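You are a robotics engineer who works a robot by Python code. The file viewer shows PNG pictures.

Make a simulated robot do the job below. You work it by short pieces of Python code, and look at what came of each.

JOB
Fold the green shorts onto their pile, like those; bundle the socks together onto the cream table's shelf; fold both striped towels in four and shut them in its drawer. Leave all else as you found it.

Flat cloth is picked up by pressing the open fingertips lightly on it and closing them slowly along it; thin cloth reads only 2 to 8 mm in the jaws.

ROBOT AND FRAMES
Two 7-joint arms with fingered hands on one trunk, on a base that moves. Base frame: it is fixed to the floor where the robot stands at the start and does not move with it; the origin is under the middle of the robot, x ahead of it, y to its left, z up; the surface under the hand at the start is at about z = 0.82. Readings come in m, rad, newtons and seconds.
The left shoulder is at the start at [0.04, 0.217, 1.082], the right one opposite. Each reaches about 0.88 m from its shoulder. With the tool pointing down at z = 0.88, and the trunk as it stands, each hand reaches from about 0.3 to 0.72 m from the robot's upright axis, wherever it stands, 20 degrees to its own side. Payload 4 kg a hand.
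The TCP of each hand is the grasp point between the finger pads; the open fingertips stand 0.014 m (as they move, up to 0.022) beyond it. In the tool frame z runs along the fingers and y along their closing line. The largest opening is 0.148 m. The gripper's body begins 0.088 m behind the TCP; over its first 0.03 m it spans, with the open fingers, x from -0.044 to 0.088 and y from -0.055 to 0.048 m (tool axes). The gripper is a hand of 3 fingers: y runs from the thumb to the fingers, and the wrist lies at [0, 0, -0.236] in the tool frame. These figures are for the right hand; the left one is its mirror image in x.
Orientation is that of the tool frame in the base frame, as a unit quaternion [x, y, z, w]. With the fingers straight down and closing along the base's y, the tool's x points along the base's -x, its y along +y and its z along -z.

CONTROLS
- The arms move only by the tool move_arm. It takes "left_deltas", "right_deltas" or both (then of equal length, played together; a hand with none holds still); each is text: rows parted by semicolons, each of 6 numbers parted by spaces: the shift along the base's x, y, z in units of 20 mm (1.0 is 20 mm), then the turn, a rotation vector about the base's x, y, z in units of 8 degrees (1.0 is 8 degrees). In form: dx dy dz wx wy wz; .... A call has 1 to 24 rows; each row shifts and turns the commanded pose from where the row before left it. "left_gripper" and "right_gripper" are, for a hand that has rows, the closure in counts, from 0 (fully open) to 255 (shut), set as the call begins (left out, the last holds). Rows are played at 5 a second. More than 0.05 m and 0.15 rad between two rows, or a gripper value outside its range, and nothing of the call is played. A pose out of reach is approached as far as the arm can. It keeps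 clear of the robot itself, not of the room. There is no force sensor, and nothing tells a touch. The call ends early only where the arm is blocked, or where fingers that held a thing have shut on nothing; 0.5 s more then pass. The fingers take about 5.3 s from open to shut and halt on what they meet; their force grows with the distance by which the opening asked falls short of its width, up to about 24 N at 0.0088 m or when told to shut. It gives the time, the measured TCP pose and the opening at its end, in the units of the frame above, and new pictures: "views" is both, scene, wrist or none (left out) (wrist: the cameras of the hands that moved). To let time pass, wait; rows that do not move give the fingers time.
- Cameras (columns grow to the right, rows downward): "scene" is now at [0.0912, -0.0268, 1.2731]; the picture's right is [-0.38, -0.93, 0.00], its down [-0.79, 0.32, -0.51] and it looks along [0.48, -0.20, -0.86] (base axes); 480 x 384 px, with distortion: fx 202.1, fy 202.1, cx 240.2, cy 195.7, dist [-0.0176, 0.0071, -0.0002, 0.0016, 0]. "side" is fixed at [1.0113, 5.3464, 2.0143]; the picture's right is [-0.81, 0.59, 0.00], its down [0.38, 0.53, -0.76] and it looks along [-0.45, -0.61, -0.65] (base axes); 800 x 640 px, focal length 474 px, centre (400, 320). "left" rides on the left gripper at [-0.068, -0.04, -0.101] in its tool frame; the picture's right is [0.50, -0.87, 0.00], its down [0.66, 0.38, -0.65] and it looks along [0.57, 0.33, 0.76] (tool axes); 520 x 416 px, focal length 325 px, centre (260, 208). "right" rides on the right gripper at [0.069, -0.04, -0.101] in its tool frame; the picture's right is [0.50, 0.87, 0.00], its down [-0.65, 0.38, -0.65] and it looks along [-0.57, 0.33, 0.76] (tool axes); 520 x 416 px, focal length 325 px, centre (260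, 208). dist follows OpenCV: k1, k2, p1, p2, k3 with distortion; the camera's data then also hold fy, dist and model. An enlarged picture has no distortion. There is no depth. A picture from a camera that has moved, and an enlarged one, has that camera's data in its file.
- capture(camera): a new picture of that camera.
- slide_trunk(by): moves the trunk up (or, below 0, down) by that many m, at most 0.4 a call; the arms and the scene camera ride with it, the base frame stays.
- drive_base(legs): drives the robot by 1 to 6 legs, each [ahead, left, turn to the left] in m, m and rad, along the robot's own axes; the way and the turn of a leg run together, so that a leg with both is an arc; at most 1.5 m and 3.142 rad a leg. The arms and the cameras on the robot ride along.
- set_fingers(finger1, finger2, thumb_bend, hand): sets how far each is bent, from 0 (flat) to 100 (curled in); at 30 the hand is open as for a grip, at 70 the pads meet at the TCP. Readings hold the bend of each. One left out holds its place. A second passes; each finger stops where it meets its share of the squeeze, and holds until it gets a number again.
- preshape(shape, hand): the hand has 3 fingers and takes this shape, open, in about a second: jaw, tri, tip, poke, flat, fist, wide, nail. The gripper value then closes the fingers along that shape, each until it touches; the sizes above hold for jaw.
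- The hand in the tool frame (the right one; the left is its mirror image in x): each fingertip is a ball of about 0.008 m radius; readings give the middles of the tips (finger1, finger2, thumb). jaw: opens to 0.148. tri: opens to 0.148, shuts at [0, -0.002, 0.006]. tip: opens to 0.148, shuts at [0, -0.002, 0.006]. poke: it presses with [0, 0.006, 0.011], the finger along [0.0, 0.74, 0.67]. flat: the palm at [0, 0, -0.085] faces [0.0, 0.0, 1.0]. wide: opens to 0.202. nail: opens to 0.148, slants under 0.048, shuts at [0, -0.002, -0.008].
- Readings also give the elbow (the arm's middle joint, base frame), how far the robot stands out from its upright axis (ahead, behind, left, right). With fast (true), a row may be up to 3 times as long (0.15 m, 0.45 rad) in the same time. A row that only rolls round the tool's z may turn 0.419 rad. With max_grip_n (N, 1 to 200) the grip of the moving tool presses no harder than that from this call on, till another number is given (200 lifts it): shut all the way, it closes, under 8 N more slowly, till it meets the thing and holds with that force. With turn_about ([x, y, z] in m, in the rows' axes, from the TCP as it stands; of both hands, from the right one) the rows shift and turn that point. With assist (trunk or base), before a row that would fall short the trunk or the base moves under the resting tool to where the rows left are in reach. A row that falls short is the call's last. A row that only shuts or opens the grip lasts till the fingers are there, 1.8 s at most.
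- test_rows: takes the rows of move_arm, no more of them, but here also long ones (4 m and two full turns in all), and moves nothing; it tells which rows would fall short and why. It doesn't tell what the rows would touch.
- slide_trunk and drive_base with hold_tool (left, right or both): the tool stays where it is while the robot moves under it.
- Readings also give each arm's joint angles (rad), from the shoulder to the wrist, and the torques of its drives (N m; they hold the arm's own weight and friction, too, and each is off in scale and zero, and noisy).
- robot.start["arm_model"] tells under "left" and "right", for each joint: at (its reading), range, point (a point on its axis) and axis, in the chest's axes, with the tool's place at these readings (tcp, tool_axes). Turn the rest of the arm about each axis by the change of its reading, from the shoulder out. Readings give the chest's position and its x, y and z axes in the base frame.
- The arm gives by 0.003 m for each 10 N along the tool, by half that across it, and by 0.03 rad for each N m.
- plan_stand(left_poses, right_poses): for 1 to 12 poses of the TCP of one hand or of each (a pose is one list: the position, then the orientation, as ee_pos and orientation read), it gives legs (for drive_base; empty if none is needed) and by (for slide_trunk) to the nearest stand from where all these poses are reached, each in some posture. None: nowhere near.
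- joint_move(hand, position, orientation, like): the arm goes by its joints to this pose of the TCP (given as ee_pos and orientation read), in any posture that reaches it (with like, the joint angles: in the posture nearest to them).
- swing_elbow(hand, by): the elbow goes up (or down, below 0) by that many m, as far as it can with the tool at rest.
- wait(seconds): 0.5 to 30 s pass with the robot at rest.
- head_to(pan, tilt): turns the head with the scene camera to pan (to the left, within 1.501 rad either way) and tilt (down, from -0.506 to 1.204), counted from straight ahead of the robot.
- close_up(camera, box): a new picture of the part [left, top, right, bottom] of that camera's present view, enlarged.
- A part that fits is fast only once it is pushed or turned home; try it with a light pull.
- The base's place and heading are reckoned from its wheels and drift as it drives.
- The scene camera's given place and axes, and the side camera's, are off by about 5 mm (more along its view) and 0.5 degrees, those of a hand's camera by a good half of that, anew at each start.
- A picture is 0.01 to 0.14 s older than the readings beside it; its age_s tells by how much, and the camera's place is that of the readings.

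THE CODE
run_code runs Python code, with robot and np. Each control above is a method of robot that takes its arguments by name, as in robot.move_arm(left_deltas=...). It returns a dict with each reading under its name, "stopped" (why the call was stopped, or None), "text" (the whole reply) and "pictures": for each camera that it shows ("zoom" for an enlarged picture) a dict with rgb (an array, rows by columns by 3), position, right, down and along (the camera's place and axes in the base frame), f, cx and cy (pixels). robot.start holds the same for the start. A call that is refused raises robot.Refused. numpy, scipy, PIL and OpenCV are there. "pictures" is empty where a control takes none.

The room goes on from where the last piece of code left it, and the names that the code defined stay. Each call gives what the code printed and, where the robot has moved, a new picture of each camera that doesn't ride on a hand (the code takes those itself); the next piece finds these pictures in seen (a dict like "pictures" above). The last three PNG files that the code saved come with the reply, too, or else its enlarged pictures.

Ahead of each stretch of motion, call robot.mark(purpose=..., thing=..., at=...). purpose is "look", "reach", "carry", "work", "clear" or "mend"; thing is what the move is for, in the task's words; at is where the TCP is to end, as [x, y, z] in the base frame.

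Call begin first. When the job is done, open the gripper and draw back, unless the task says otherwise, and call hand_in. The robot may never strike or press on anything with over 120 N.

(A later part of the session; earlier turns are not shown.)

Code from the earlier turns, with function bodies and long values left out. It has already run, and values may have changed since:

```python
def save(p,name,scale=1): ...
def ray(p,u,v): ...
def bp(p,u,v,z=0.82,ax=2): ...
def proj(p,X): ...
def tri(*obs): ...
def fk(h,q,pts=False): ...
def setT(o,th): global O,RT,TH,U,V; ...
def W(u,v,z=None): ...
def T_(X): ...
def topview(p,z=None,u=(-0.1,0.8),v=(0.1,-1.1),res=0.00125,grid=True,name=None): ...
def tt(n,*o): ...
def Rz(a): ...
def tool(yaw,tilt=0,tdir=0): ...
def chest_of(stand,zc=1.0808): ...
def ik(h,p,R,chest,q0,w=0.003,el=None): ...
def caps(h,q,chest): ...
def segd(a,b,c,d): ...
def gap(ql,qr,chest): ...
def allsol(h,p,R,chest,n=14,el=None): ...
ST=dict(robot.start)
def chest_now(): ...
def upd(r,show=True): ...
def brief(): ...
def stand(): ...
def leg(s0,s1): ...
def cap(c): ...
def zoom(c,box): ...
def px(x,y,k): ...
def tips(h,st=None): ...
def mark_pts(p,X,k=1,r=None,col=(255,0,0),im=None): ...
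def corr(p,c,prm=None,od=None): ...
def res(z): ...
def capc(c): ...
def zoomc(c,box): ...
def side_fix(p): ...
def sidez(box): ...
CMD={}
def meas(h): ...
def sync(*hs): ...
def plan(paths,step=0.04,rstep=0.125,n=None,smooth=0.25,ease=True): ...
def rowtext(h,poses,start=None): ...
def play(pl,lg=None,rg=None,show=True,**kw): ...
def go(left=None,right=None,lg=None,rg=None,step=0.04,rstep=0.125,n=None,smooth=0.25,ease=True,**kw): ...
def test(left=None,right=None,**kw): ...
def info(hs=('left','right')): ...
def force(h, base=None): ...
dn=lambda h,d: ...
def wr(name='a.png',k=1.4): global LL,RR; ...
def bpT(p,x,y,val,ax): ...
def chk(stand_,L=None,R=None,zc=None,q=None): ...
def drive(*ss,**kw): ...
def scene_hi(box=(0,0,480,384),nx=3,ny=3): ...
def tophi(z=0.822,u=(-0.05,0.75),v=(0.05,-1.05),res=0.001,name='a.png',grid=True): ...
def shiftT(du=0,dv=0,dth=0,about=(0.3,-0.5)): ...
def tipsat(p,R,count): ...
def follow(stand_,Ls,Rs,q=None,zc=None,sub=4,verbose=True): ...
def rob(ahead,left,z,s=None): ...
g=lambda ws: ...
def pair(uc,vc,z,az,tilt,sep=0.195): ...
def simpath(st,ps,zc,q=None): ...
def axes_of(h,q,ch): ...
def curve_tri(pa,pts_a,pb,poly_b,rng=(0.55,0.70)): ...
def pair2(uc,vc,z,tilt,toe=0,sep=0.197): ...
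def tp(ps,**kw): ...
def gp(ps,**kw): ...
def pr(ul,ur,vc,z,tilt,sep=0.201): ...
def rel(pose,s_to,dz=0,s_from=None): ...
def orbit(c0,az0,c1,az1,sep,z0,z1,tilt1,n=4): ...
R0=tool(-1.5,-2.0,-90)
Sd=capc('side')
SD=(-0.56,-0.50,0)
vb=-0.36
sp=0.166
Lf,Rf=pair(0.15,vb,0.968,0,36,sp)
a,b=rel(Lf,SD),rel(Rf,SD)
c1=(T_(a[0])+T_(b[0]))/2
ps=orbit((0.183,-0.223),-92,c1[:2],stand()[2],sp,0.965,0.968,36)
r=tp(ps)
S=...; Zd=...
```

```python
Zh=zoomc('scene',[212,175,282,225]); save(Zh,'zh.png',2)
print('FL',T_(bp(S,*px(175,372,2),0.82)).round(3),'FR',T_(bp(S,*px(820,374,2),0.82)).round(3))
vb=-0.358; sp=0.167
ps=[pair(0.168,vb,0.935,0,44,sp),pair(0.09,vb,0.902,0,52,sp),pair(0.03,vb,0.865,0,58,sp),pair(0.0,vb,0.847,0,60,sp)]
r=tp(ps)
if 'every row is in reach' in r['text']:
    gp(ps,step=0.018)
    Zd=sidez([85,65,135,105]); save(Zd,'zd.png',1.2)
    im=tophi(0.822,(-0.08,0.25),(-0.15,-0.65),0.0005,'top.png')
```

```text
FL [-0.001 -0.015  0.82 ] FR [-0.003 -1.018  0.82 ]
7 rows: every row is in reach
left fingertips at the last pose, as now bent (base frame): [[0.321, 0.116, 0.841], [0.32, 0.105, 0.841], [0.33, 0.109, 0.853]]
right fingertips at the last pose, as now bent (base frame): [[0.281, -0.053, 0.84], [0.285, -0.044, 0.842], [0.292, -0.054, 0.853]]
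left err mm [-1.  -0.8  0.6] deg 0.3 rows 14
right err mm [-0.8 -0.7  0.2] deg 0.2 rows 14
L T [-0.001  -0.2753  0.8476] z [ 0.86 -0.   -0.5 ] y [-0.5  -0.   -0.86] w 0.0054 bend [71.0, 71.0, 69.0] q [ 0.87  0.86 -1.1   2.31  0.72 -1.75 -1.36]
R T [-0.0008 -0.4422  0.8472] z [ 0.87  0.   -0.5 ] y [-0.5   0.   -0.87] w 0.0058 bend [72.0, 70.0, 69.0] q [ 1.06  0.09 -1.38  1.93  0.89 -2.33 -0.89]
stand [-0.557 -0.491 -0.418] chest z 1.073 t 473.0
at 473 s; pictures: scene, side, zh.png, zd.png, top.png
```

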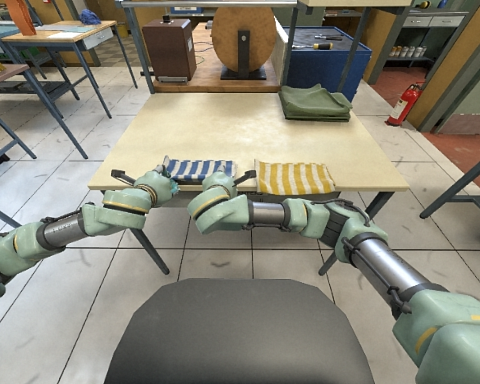

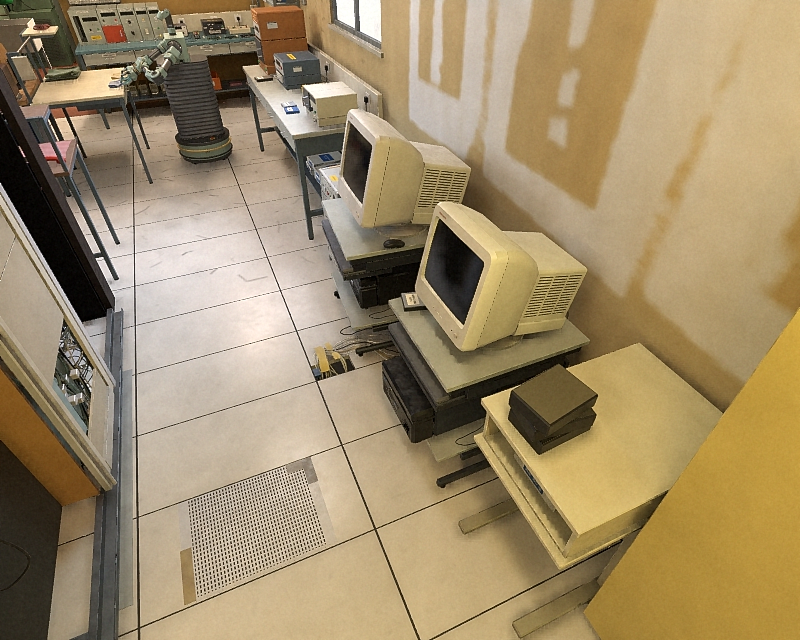

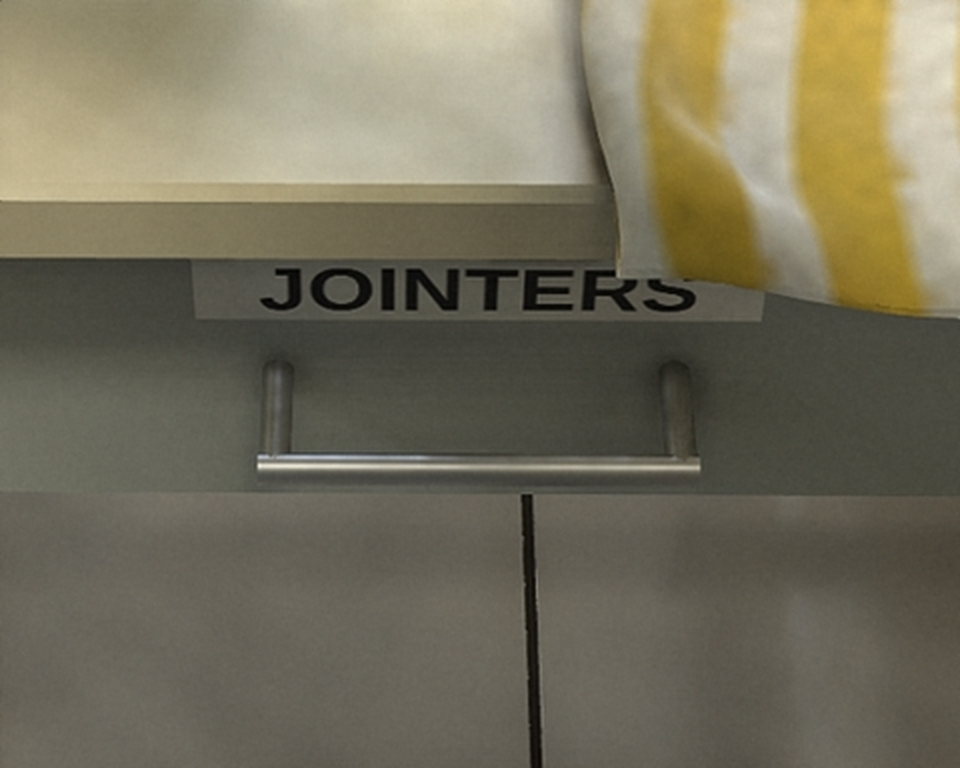

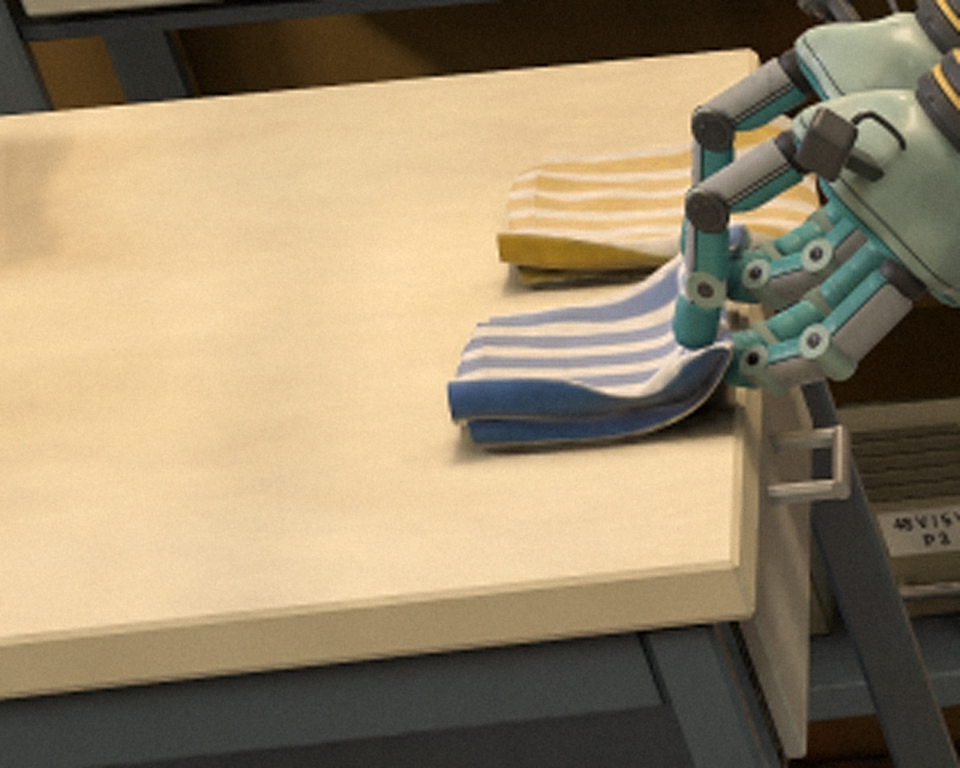

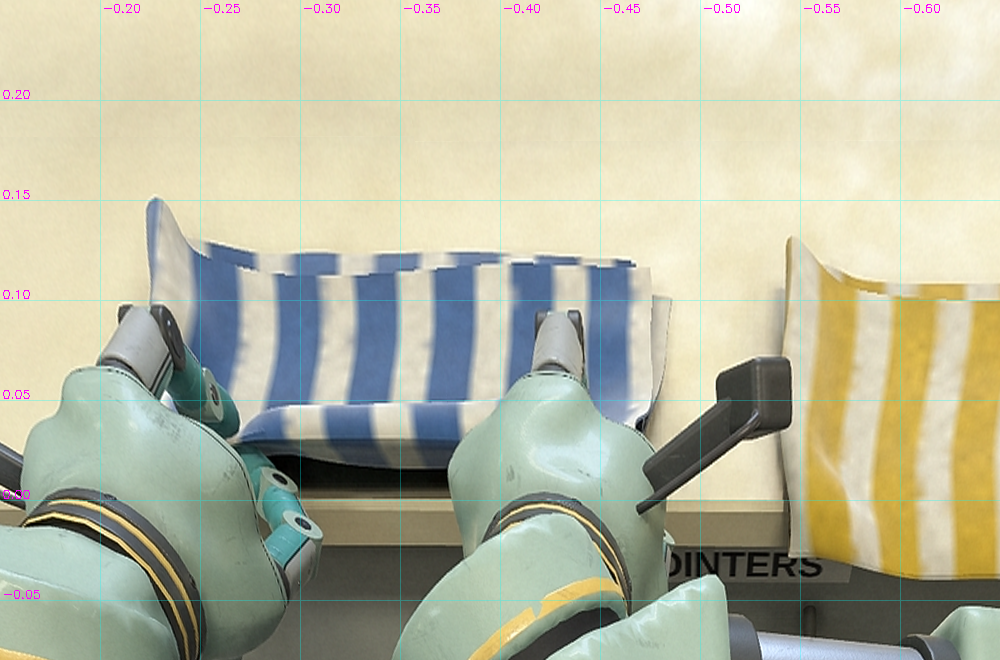

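```python
print('handle',bpT(Zh,*px(257,467,2),0.736,2).round(4),bpT(Zh,*px(700,468,2),0.736,2).round(4),'posts',bpT(Zh,*px(278,368,2),0.736,2).round(4),bpT(Zh,*px(675,368,2),0.736,2).round(4))
gp([pair(-0.019,vb,0.844,0,60,sp),pair(-0.024,vb,0.834,0,60,sp)],step=0.012)
robot.mark(purpose='reach',thing='drawer',at=W(-0.008,-0.516,0.736).tolist())
r=drive((-0.74,-0.505,0),hold_tool='both'); print(r['text'][:300])
upd(robot.head_to(pan=0,tilt=0.7),show=False)
Zd=sidez([85,55,185,135]); save(Zd,'zd.png',1.2); wr('w.png'); S=capc('scene'); save(S,'s.png',2)
```

```text
handle [-0.0132 -0.4618  0.736 ] [-0.0133 -0.5704  0.736 ] posts [ 0.0186 -0.466   0.736 ] [ 0.0189 -0.5664  0.736 ]
left err mm [-0.7 -0.3  0.7] deg 0.3 rows 4
right err mm [-0.9 -0.5  1. ] deg 0.2 rows 4
L T [-0.0247 -0.2748  0.8347] z [ 0.87 -0.   -0.5 ] y [-0.5  -0.   -0.87] w 0.0054 bend [71.0, 71.0, 69.0] q [ 0.82  0.88 -1.12  2.38  0.68 -1.78 -1.31]
R T [-0.0249 -0.442   0.835 ] z [ 0.87  0.   -0.5 ] y [-0.5   0.   -0.87] w 0.0058 bend [72.0, 70.0, 69.0] q [ 0.99  0.08 -1.38  1.99  0.88 -2.43 -0.84]
stand [-0.557 -0.491 -0.418] chest z 1.073 t 474.3
L T [-0.0256 -0.2707  0.8337] z [ 0.87  0.01 -0.5 ] y [-0.5  -0.01 -0.87] w 0.0054 bend [71.0, 71.0, 69.0] q [ 1.06  0.68 -1.15  1.66  0.65 -1.23 -1.72]
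R T [-0.0246 -0.4378  0.8339] z [ 0.87  0.   -0.5 ] y [-0.5  -0.01 -0.87] w 0.0058 bend [72.0, 70.0, 69.0] q [ 1.28  0.01 -1.5   1.26  0.68 -1.53 -1.27]
stand [-0.737 -0.507  0.728] chest z 1.073 t 478.7
time: 478.7
left_ee_pos: [0.2966, 0.121, 0.8337]
left_orientation: [-0.544, 0.674, -0.389, 0.313]
left_gripper_width: 0.0054
left_shape: wide
left_bend: [71.0, 71.0, 69.0]
left_fingertips: [[-0.0049, 0.0047, 0.0031], [0.0063, 0.0045, 0.0037], [0.0, -0.0109, 0.005]]
left_joint angles: [1.059, 0.681,
at 480 s; pictures: scene, side, zd.png, w.png, s.png
```

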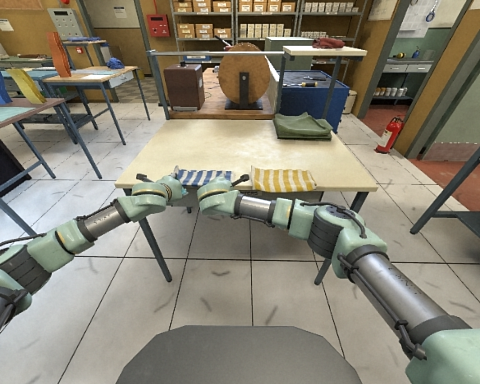

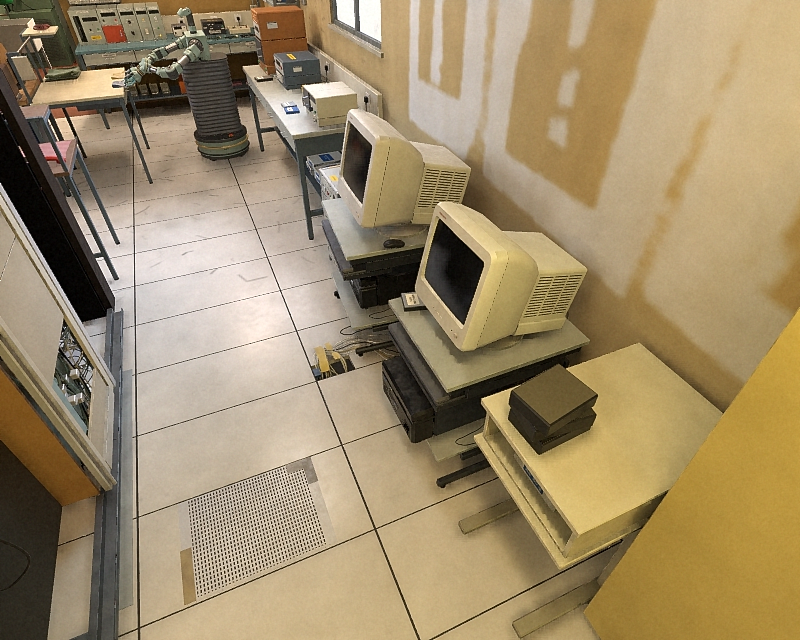

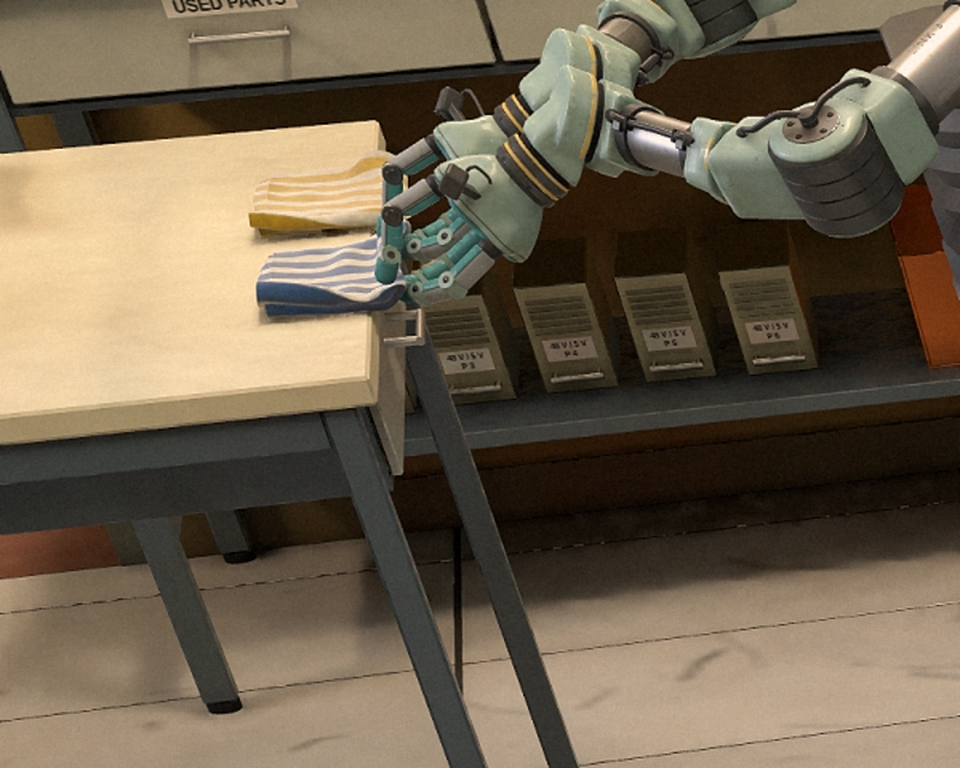

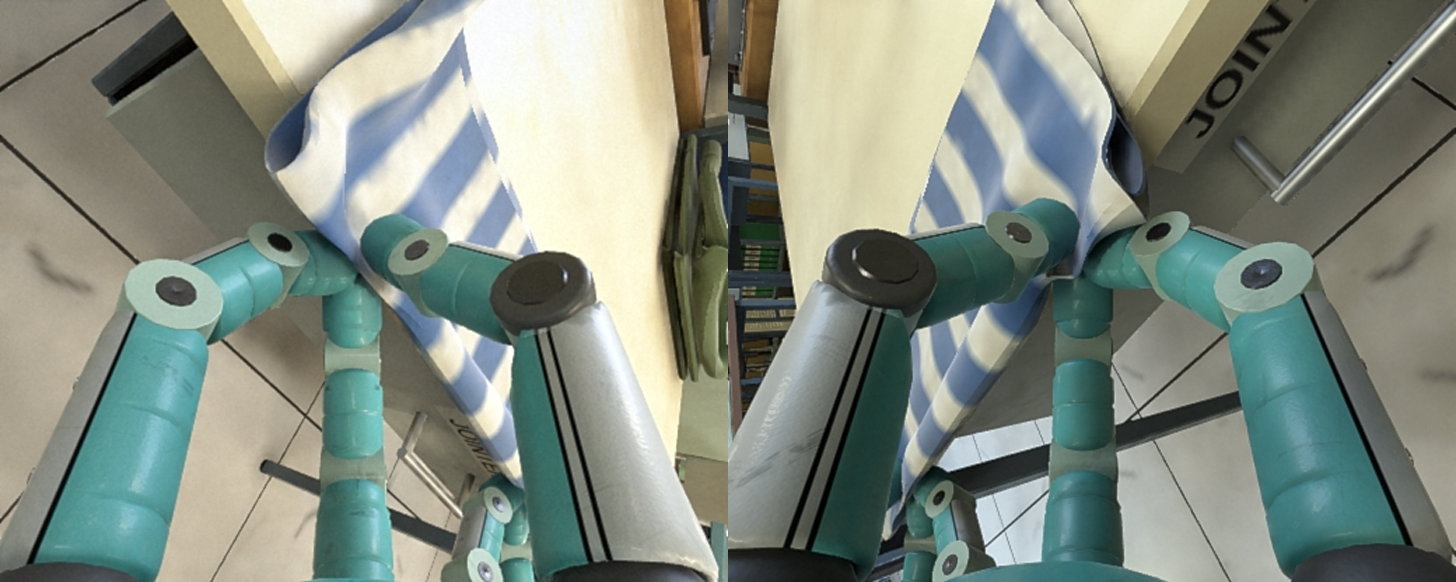

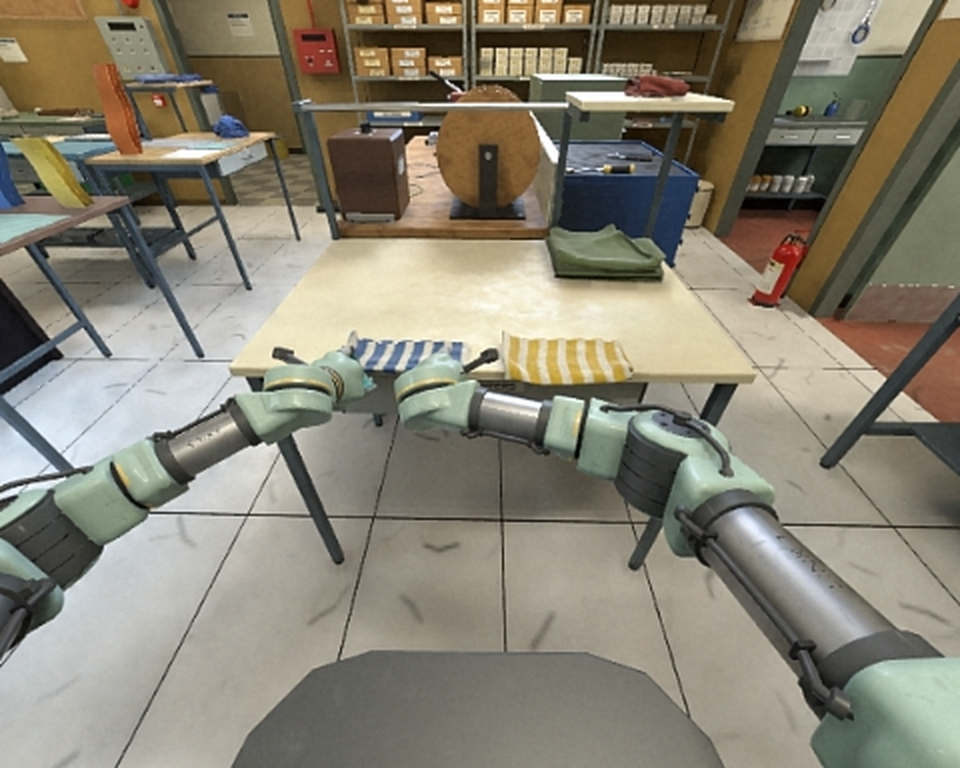

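```python
print('FL',T_(bp(S,*px(231,367,2),0.82)).round(3),'FR',T_(bp(S,*px(757,376,2),0.82)).round(3))
tt('handle L end',(RR,*px(552,200,1.4)),(LL,*px(399,455,1.4)))
tt('post base',(RR,*px(512,143,1.4)),(LL,*px(423,416,1.4)))
print('bar pt',bpT(RR,*px(722,10,1.4),0.736,2).round(4),bpT(RR,*px(552,200,1.4),0.736,2).round(4))
vh=-0.513
Rp=[(W(-0.045,-0.44,0.822),tool(90,62,0)),(W(-0.075,-0.46,0.80),tool(90,70,0)),(W(-0.07,vh,0.741),tool(90,85,0)),(W(-0.008,vh,0.7355),tool(90,85,0))]
test(right=Rp)
test(right=Rp+[(W(-0.10,vh,0.7355),tool(90,80,0)),(W(-0.20,vh,0.734),tool(90,58,0)),(W(-0.31,vh,0.731),tool(90,33,0))]);
follow(stand(),None,Rp+[(W(-0.10,vh,0.7355),tool(90,80,0)),(W(-0.20,vh,0.734),tool(90,58,0)),(W(-0.31,vh,0.731),tool(90,33,0))]);
```

```text
FL [ 0.007 -0.013  0.82 ] FR [-0.004 -1.017  0.82 ]
handle L end [-0.0083 -0.4657  0.7325] [0.0001, 0.0001]
post base [ 0.0245 -0.4704  0.7345] [0.0005, 0.0005]
bar pt [-0.0064 -0.5422  0.736 ] [-0.0098 -0.4665  0.736 ]
7 rows: every row is in reach
right fingertips at the last pose, as now bent (base frame): [[0.261, -0.121, 0.73], [0.265, -0.112, 0.732], [0.266, -0.12, 0.746]]
15 rows: every row is in reach
right fingertips at the last pose, as now bent (base frame): [[-0.039, -0.053, 0.726], [-0.034, -0.044, 0.726], [-0.024, -0.054, 0.732]]
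0  r [ 1.29  0.04 -1.61  1.35  0.68 -1.58 -1.11] e0.000/0.00 gap 0.053
1  r [ 1.22  0.11 -1.71  1.51  0.5  -1.7  -0.91] e0.000/0.00 gap 0.084
2  r [ 1.08  0.16 -1.89  1.36  0.06 -1.64 -0.63] e0.000/0.00 gap 0.164
3  r [ 1.09  0.07 -1.87  1.04 -0.05 -1.34 -0.68] e0.000/0.00 gap 0.161
4  r [ 1.08  0.2  -1.88  1.51  0.17 -1.73 -0.66] e0.000/0.00 gap 0.170
5  r [ 1.15  0.26 -1.82  1.94  0.76 -2.05 -0.63] e0.000/0.00 gap 0.177
6  r [ 1.22  0.25 -1.75  2.17  1.39 -2.21 -0.43] e0.000/0.00 gap 0.187
at 480 s; pictures: scene, side
```

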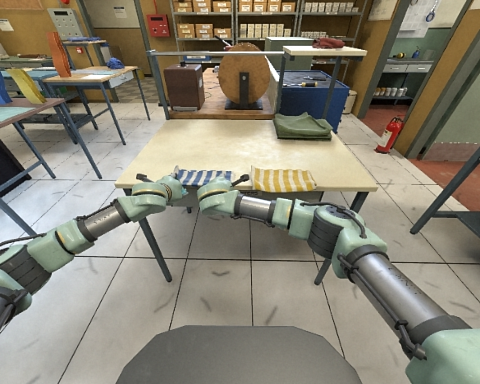

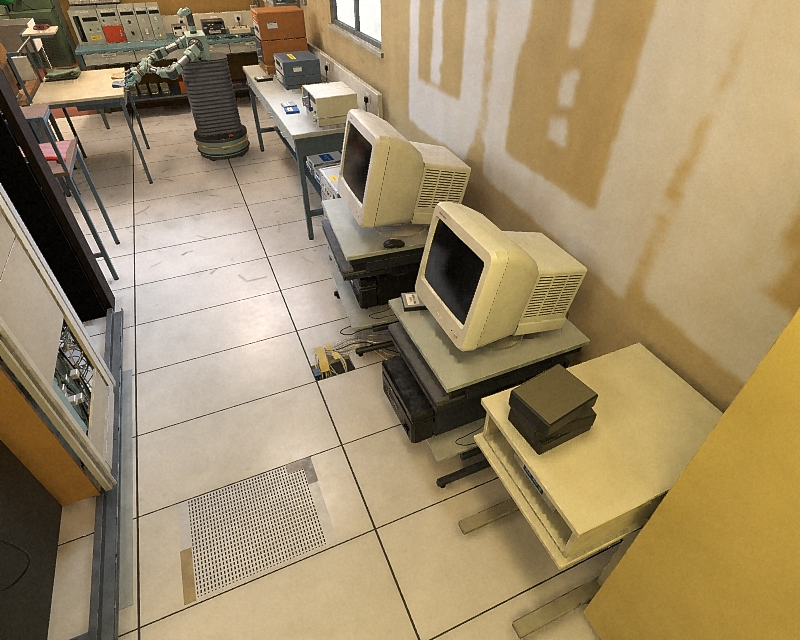

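```python
st=stand()
print('plate front',bpT(S,*px(480,651,2),st[0]+0.215,0).round(3))
tt('plate (side)',(S,*px(480,651,2)),(Zd,*px(885,30,1.2)))
vh=-0.518
Rp=[(W(-0.07,vh,0.741),tool(90,85,0)),(W(-0.003,vh,0.734),tool(90,85,0)),(W(-0.10,vh,0.734),tool(90,75,0)),(W(-0.20,vh,0.733),tool(90,60,0)),(W(-0.305,vh+0.003,0.732),tool(90,54,0))]
for zc in (1.073,0.97,0.9):
    print(zc); follow(st,None,Rp,zc=zc)
test(right=Rp);
```

```text
plate front [-0.522 -0.507  0.997]
plate (side) [-0.5134 -0.5064  0.9593] [0.0026, 0.0026]
1.073
0  r [ 1.08  0.17 -1.88  1.37  0.05 -1.64 -0.64] e0.000/0.00 gap 0.168
1  r [ 1.09  0.07 -1.87  1.02 -0.07 -1.32 -0.67] e0.000/0.00 gap 0.166
2  r [ 1.11  0.22 -1.86  1.56  0.27 -1.7  -0.72] e0.000/0.00 gap 0.171
3  r [ 1.14  0.27 -1.84  1.94  0.71 -2.06 -0.61] e0.000/0.00 gap 0.184
4  r [ 1.07  0.21 -1.88  2.21  1.14 -2.61 -0.16] e0.000/0.00 gap 0.212
0.97
0  r [ 1.2   0.26 -1.75  1.64  0.22 -1.76 -0.8 ] e0.000/0.00 gap 0.135
1  r [ 1.23  0.19 -1.74  1.34  0.12 -1.45 -0.87] e0.000/0.00 gap 0.132
2  r [ 1.23  0.28 -1.71  1.79  0.47 -1.86 -0.84] e0.000/0.00 gap 0.136
3  r [ 1.26  0.29 -1.66  2.12  1.04 -2.3  -0.58] e0.000/0.00 gap 0.143
4  r [ 1.44  0.13 -1.88  2.39  1.78 -2.84  0.3 ] e0.000/0.00 gap 0.173
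0.9
0  r [ 1.28  0.28 -1.64  1.76  0.35 -1.82 -0.91] e0.000/0.00 gap 0.128
1  r [ 1.3   0.23 -1.64  1.47  0.24 -1.51 -1.  ] e0.000/0.00 gap 0.128
2  r [ 1.31  0.3  -1.59  1.89  0.63 -1.95 -0.91] e0.000/0.00 gap 0.128
3  r [ 1.36  0.28 -1.53  2.19  1.31 -2.47 -0.53] e0.000/0.00 gap 0.132
4  r [ 1.62  0.12 -1.75  2.44  2.03 -2.84  0.34] e0.000/0.00 gap 0.165
14 rows: every row is in reach
right fingertips at the last pose, as now bent (base frame): [[-0.032, -0.056, 0.726], [-0.028, -0.047, 0.727], [-0.02, -0.057, 0.737]]
at 480 s; pictures: scene, side
```

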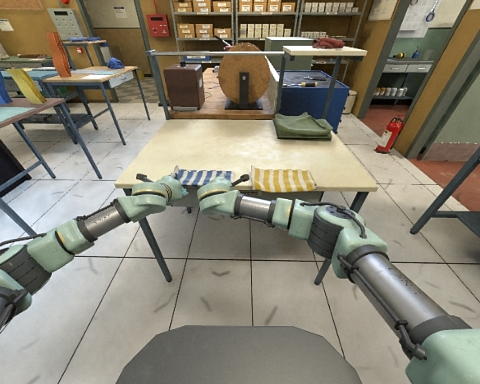

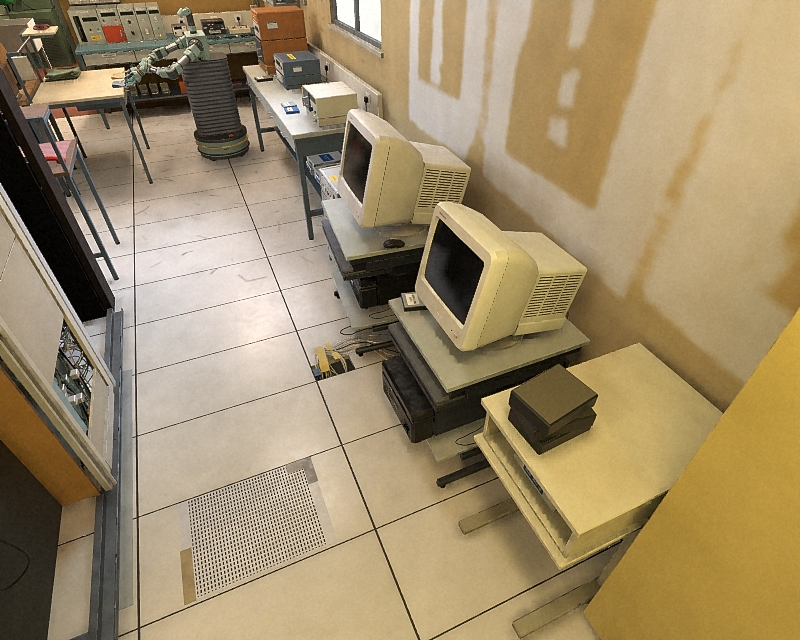

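```python
go(right=[(None,None)],rg=175,show=False)
go(right=[(W(-0.045,-0.44,0.826),tool(90,62,0)),(W(-0.072,-0.46,0.80),tool(90,70,0)),(W(-0.07,vh,0.742),tool(90,85,0)),(W(-0.04,vh,0.737),tool(90,85,0))],smooth=0.2,step=0.03)
info(('right',))
RR=capc('right'); LL=capc('left')
im=mark_pts(RR,[W(-0.008,v,0.734) for v in np.arange(-0.466,-0.576,-0.0109)],1.6); save(im,'r.png')
Zd=sidez([100,60,150,110]); save(Zd,'zd.png',1.2)
```

```text
right err mm [-0.8  0.6  0.6] deg 0.1 rows 1
right err mm [-1.5  0.7  1. ] deg 0.2 rows 7
L T [-0.0259 -0.2704  0.8344] z [ 0.86  0.01 -0.5 ] y [-0.5  -0.01 -0.86] w 0.0054 bend [71.0, 71.0, 69.0] q [ 1.06  0.68 -1.15  1.66  0.65 -1.23 -1.72]
R T [-0.0415 -0.5173  0.738 ] z [ 1.   -0.   -0.08] y [-0.08 -0.   -1.  ] w 0.0626 bend [53.0, 53.0, 53.0] q [ 1.03  0.15 -1.75  1.24 -0.09 -1.47 -0.75]
stand [-0.737 -0.507  0.728] chest z 1.073 t 483.2
right tips [[-0.0369, -0.5504, 0.7175], [-0.0375, -0.484, 0.7181], [-0.0321, -0.5172, 0.7756]] tq [18.89, -3.44, 5.34, 0.68, -0.86, -0.61, 0.0] loc [[0.033, 0.0201, 0.0063], [-0.0334, 0.0195, 0.0057], [-0.0001, -0.0383, 0.0063]]
at 483 s; pictures: scene, side, r.png, zd.png
```

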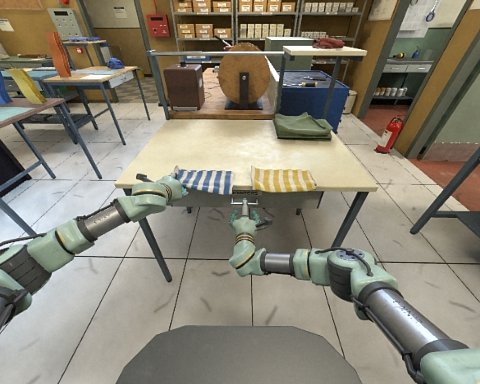

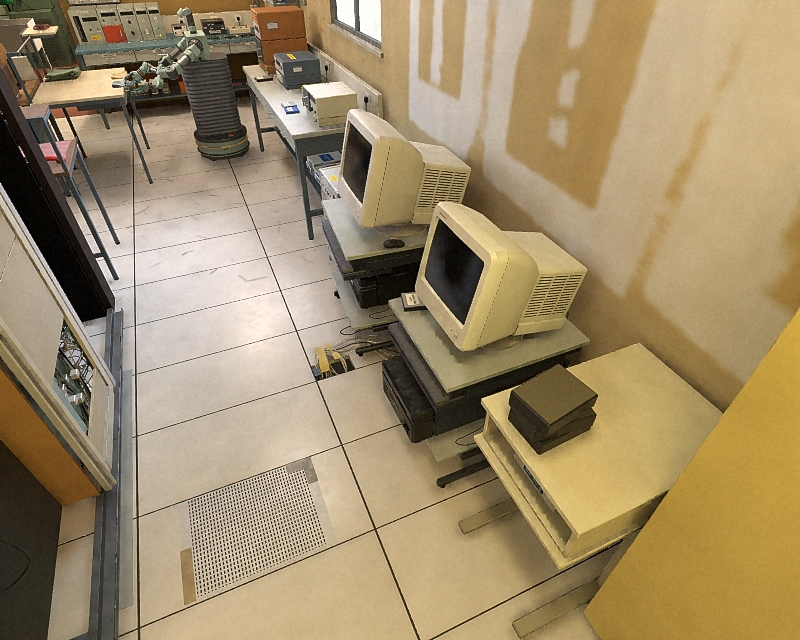

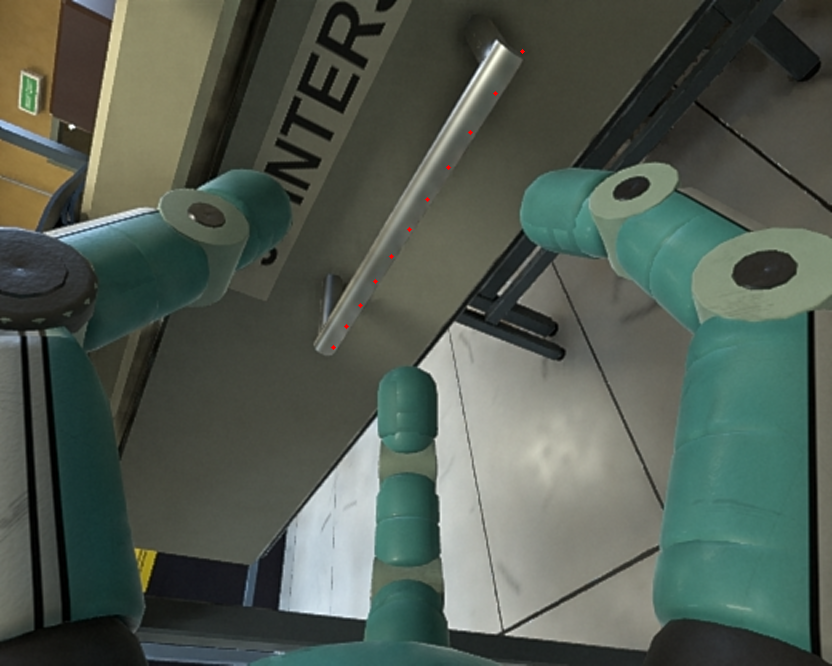

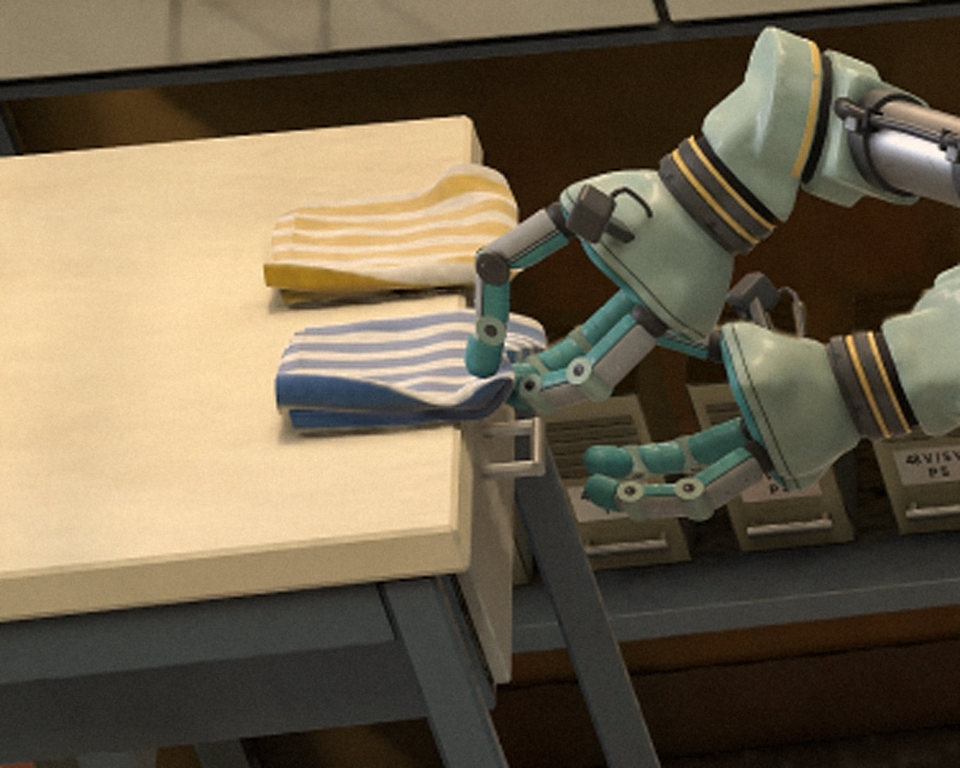

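```python
a=tt('R end',(RR,*px(510,48,1.6)),(Zd,*px(538,421,1.2))); b=tt('L end',(RR,*px(323,350,1.6)),(Zd,*px(540,473,1.2)))
print(bpT(RR,*px(510,48,1.6),-0.008,0).round(4),bpT(RR,*px(323,350,1.6),-0.008,0).round(4))
go(right=[(W(-0.004,-0.519,0.7345),tool(90,85,0))],rg=188,step=0.015,show=False)
go(right=[(None,None)],rg=255,max_grip_n=24)
info(('right',)); RR=capc('right'); save(RR,'r.png',1.6)
Zd=sidez([110,70,140,100]); save(Zd,'zd.png',1.2)
```

```text
R end [-0.0134 -0.5742  0.7364] [0.0022, 0.0022]
L end [-0.0124 -0.4649  0.7341] [0.0039, 0.0039]
[-0.008  -0.5741  0.7369] [-0.008  -0.463   0.7365]
right err mm [-0.5  0.3  1.4] deg 0.1 rows 4
right err mm [0.6 0.2 1.1] deg 0.2 rows 1
L T [-0.0257 -0.2705  0.8343] z [ 0.87  0.01 -0.5 ] y [-0.5  -0.01 -0.87] w 0.0054 bend [71.0, 71.0, 69.0] q [ 1.06  0.68 -1.15  1.67  0.65 -1.24 -1.72]
R T [-0.0034 -0.5188  0.7356] z [ 1.   -0.   -0.09] y [-0.09 -0.   -1.  ] w 0.0 bend [71.0, 71.0, 70.0] q [ 1.08  0.09 -1.81  1.04 -0.1  -1.32 -0.72]
stand [-0.737 -0.507  0.728] chest z 1.0725 t 487.6
right tips [[0.0026, -0.5224, 0.7322], [0.0017, -0.5126, 0.7324], [0.0028, -0.5186, 0.7407]] tq [19.15, -3.9, 4.66, 1.0, -1.05, -0.85, 0.03] loc [[0.0036, 0.0029, 0.0062], [-0.0062, 0.0028, 0.0053], [-0.0002, -0.0056, 0.0057]]
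at 488 s; pictures: scene, side, r.png, zd.png
```

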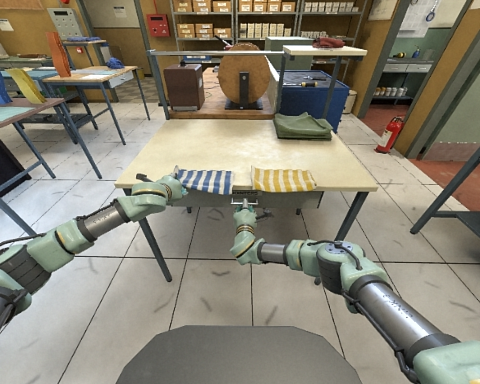

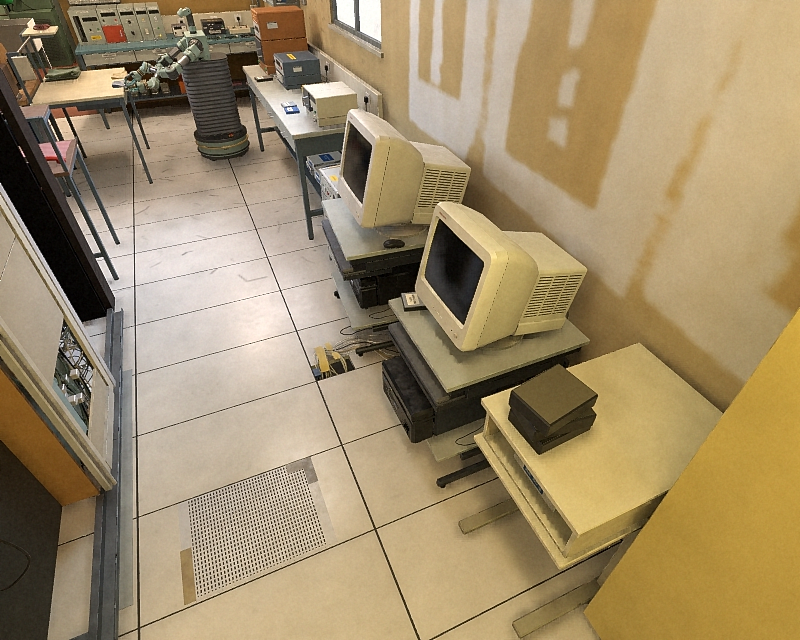

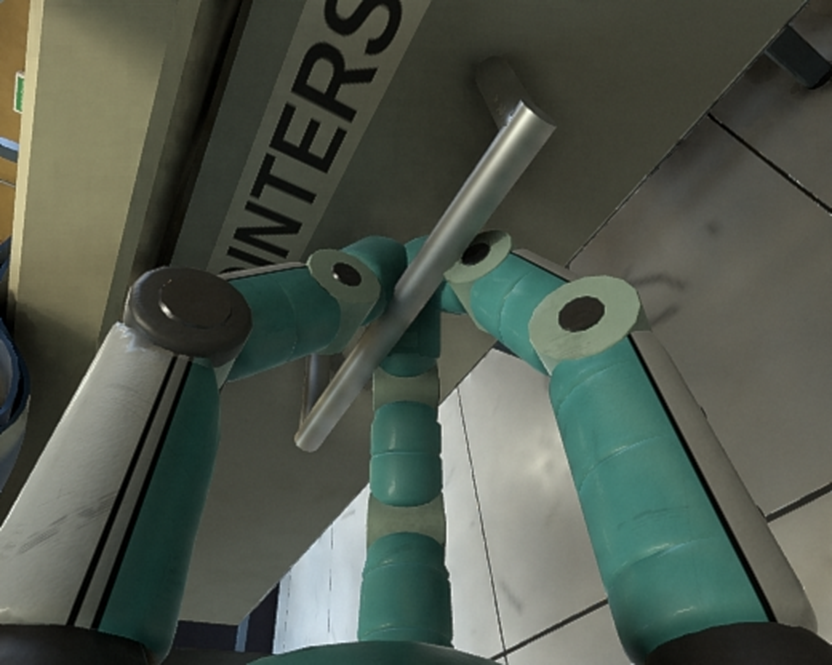

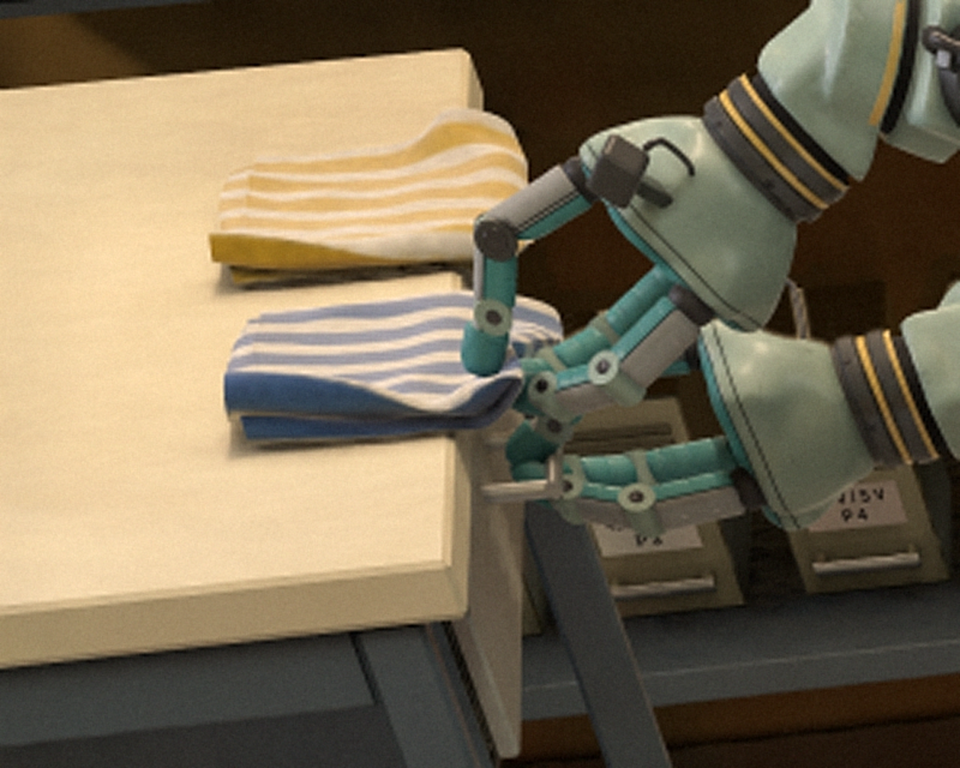

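```python
robot.mark(purpose='work',thing='drawer',at=W(-0.30,-0.516,0.732).tolist())
r=go(right=[(W(-0.029,-0.519,0.7345),tool(90,84,0))],step=0.012)
e=(RT.T@(meas('right')[0]-CMD['right'][0]))[0]; print(ST['right_joint torques'],ST['right_bend'])
if abs(e)<0.004 and not r.get('stopped') and min(ST['right_bend'])>=67:
    go(right=[(W(-0.10,-0.518,0.734),tool(90,76,0)),(W(-0.225,-0.5165,0.732),tool(90,62,0))],step=0.025)
    print(ST['right_joint torques'])
Zd=sidez([70,50,190,135]); save(Zd,'zd.png',1.3); S=capc('scene'); save(S,'s.png',2); wr('w.png')
```

```text
right err mm [-0.1  0.2  0.9] deg 0.2 rows 4
L T [-0.0257 -0.2705  0.8342] z [ 0.87  0.01 -0.5 ] y [-0.5  -0.01 -0.87] w 0.0054 bend [71.0, 71.0, 69.0] q [ 1.06  0.68 -1.15  1.66  0.65 -1.24 -1.72]
R T [-0.0291 -0.5188  0.7354] z [ 0.99 -0.   -0.11] y [-0.11 -0.   -0.99] w 0.0 bend [71.0, 71.0, 71.0] q [ 1.05  0.14 -1.77  1.19 -0.06 -1.42 -0.76]
stand [-0.737 -0.507  0.728] chest z 1.0725 t 488.9
[18.16, -2.95, 5.48, 1.63, -1.17, -0.98, 0.05] [71.0, 71.0, 71.0]
right err mm [-0.5 -1.4  1. ] deg 0.2 rows 9
L T [-0.0258 -0.2708  0.8343] z [ 0.87  0.01 -0.5 ] y [-0.5  -0.01 -0.87] w 0.0054 bend [71.0, 71.0, 69.0] q [ 1.06  0.68 -1.15  1.66  0.65 -1.23 -1.72]
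R T [-0.2255 -0.5179  0.733 ] z [ 0.88  0.   -0.47] y [-0.47 -0.   -0.88] w 0.0 bend [71.0, 71.0, 71.0] q [ 0.8   0.29 -1.51  2.01  0.45 -2.11 -0.94]
stand [-0.737 -0.507  0.728] chest z 1.073 t 491.1
[13.15, -4.76, 5.36, 4.39, -1.01, -0.42, 0.08]
at 491 s; pictures: scene, side, zd.png, s.png, w.png
```

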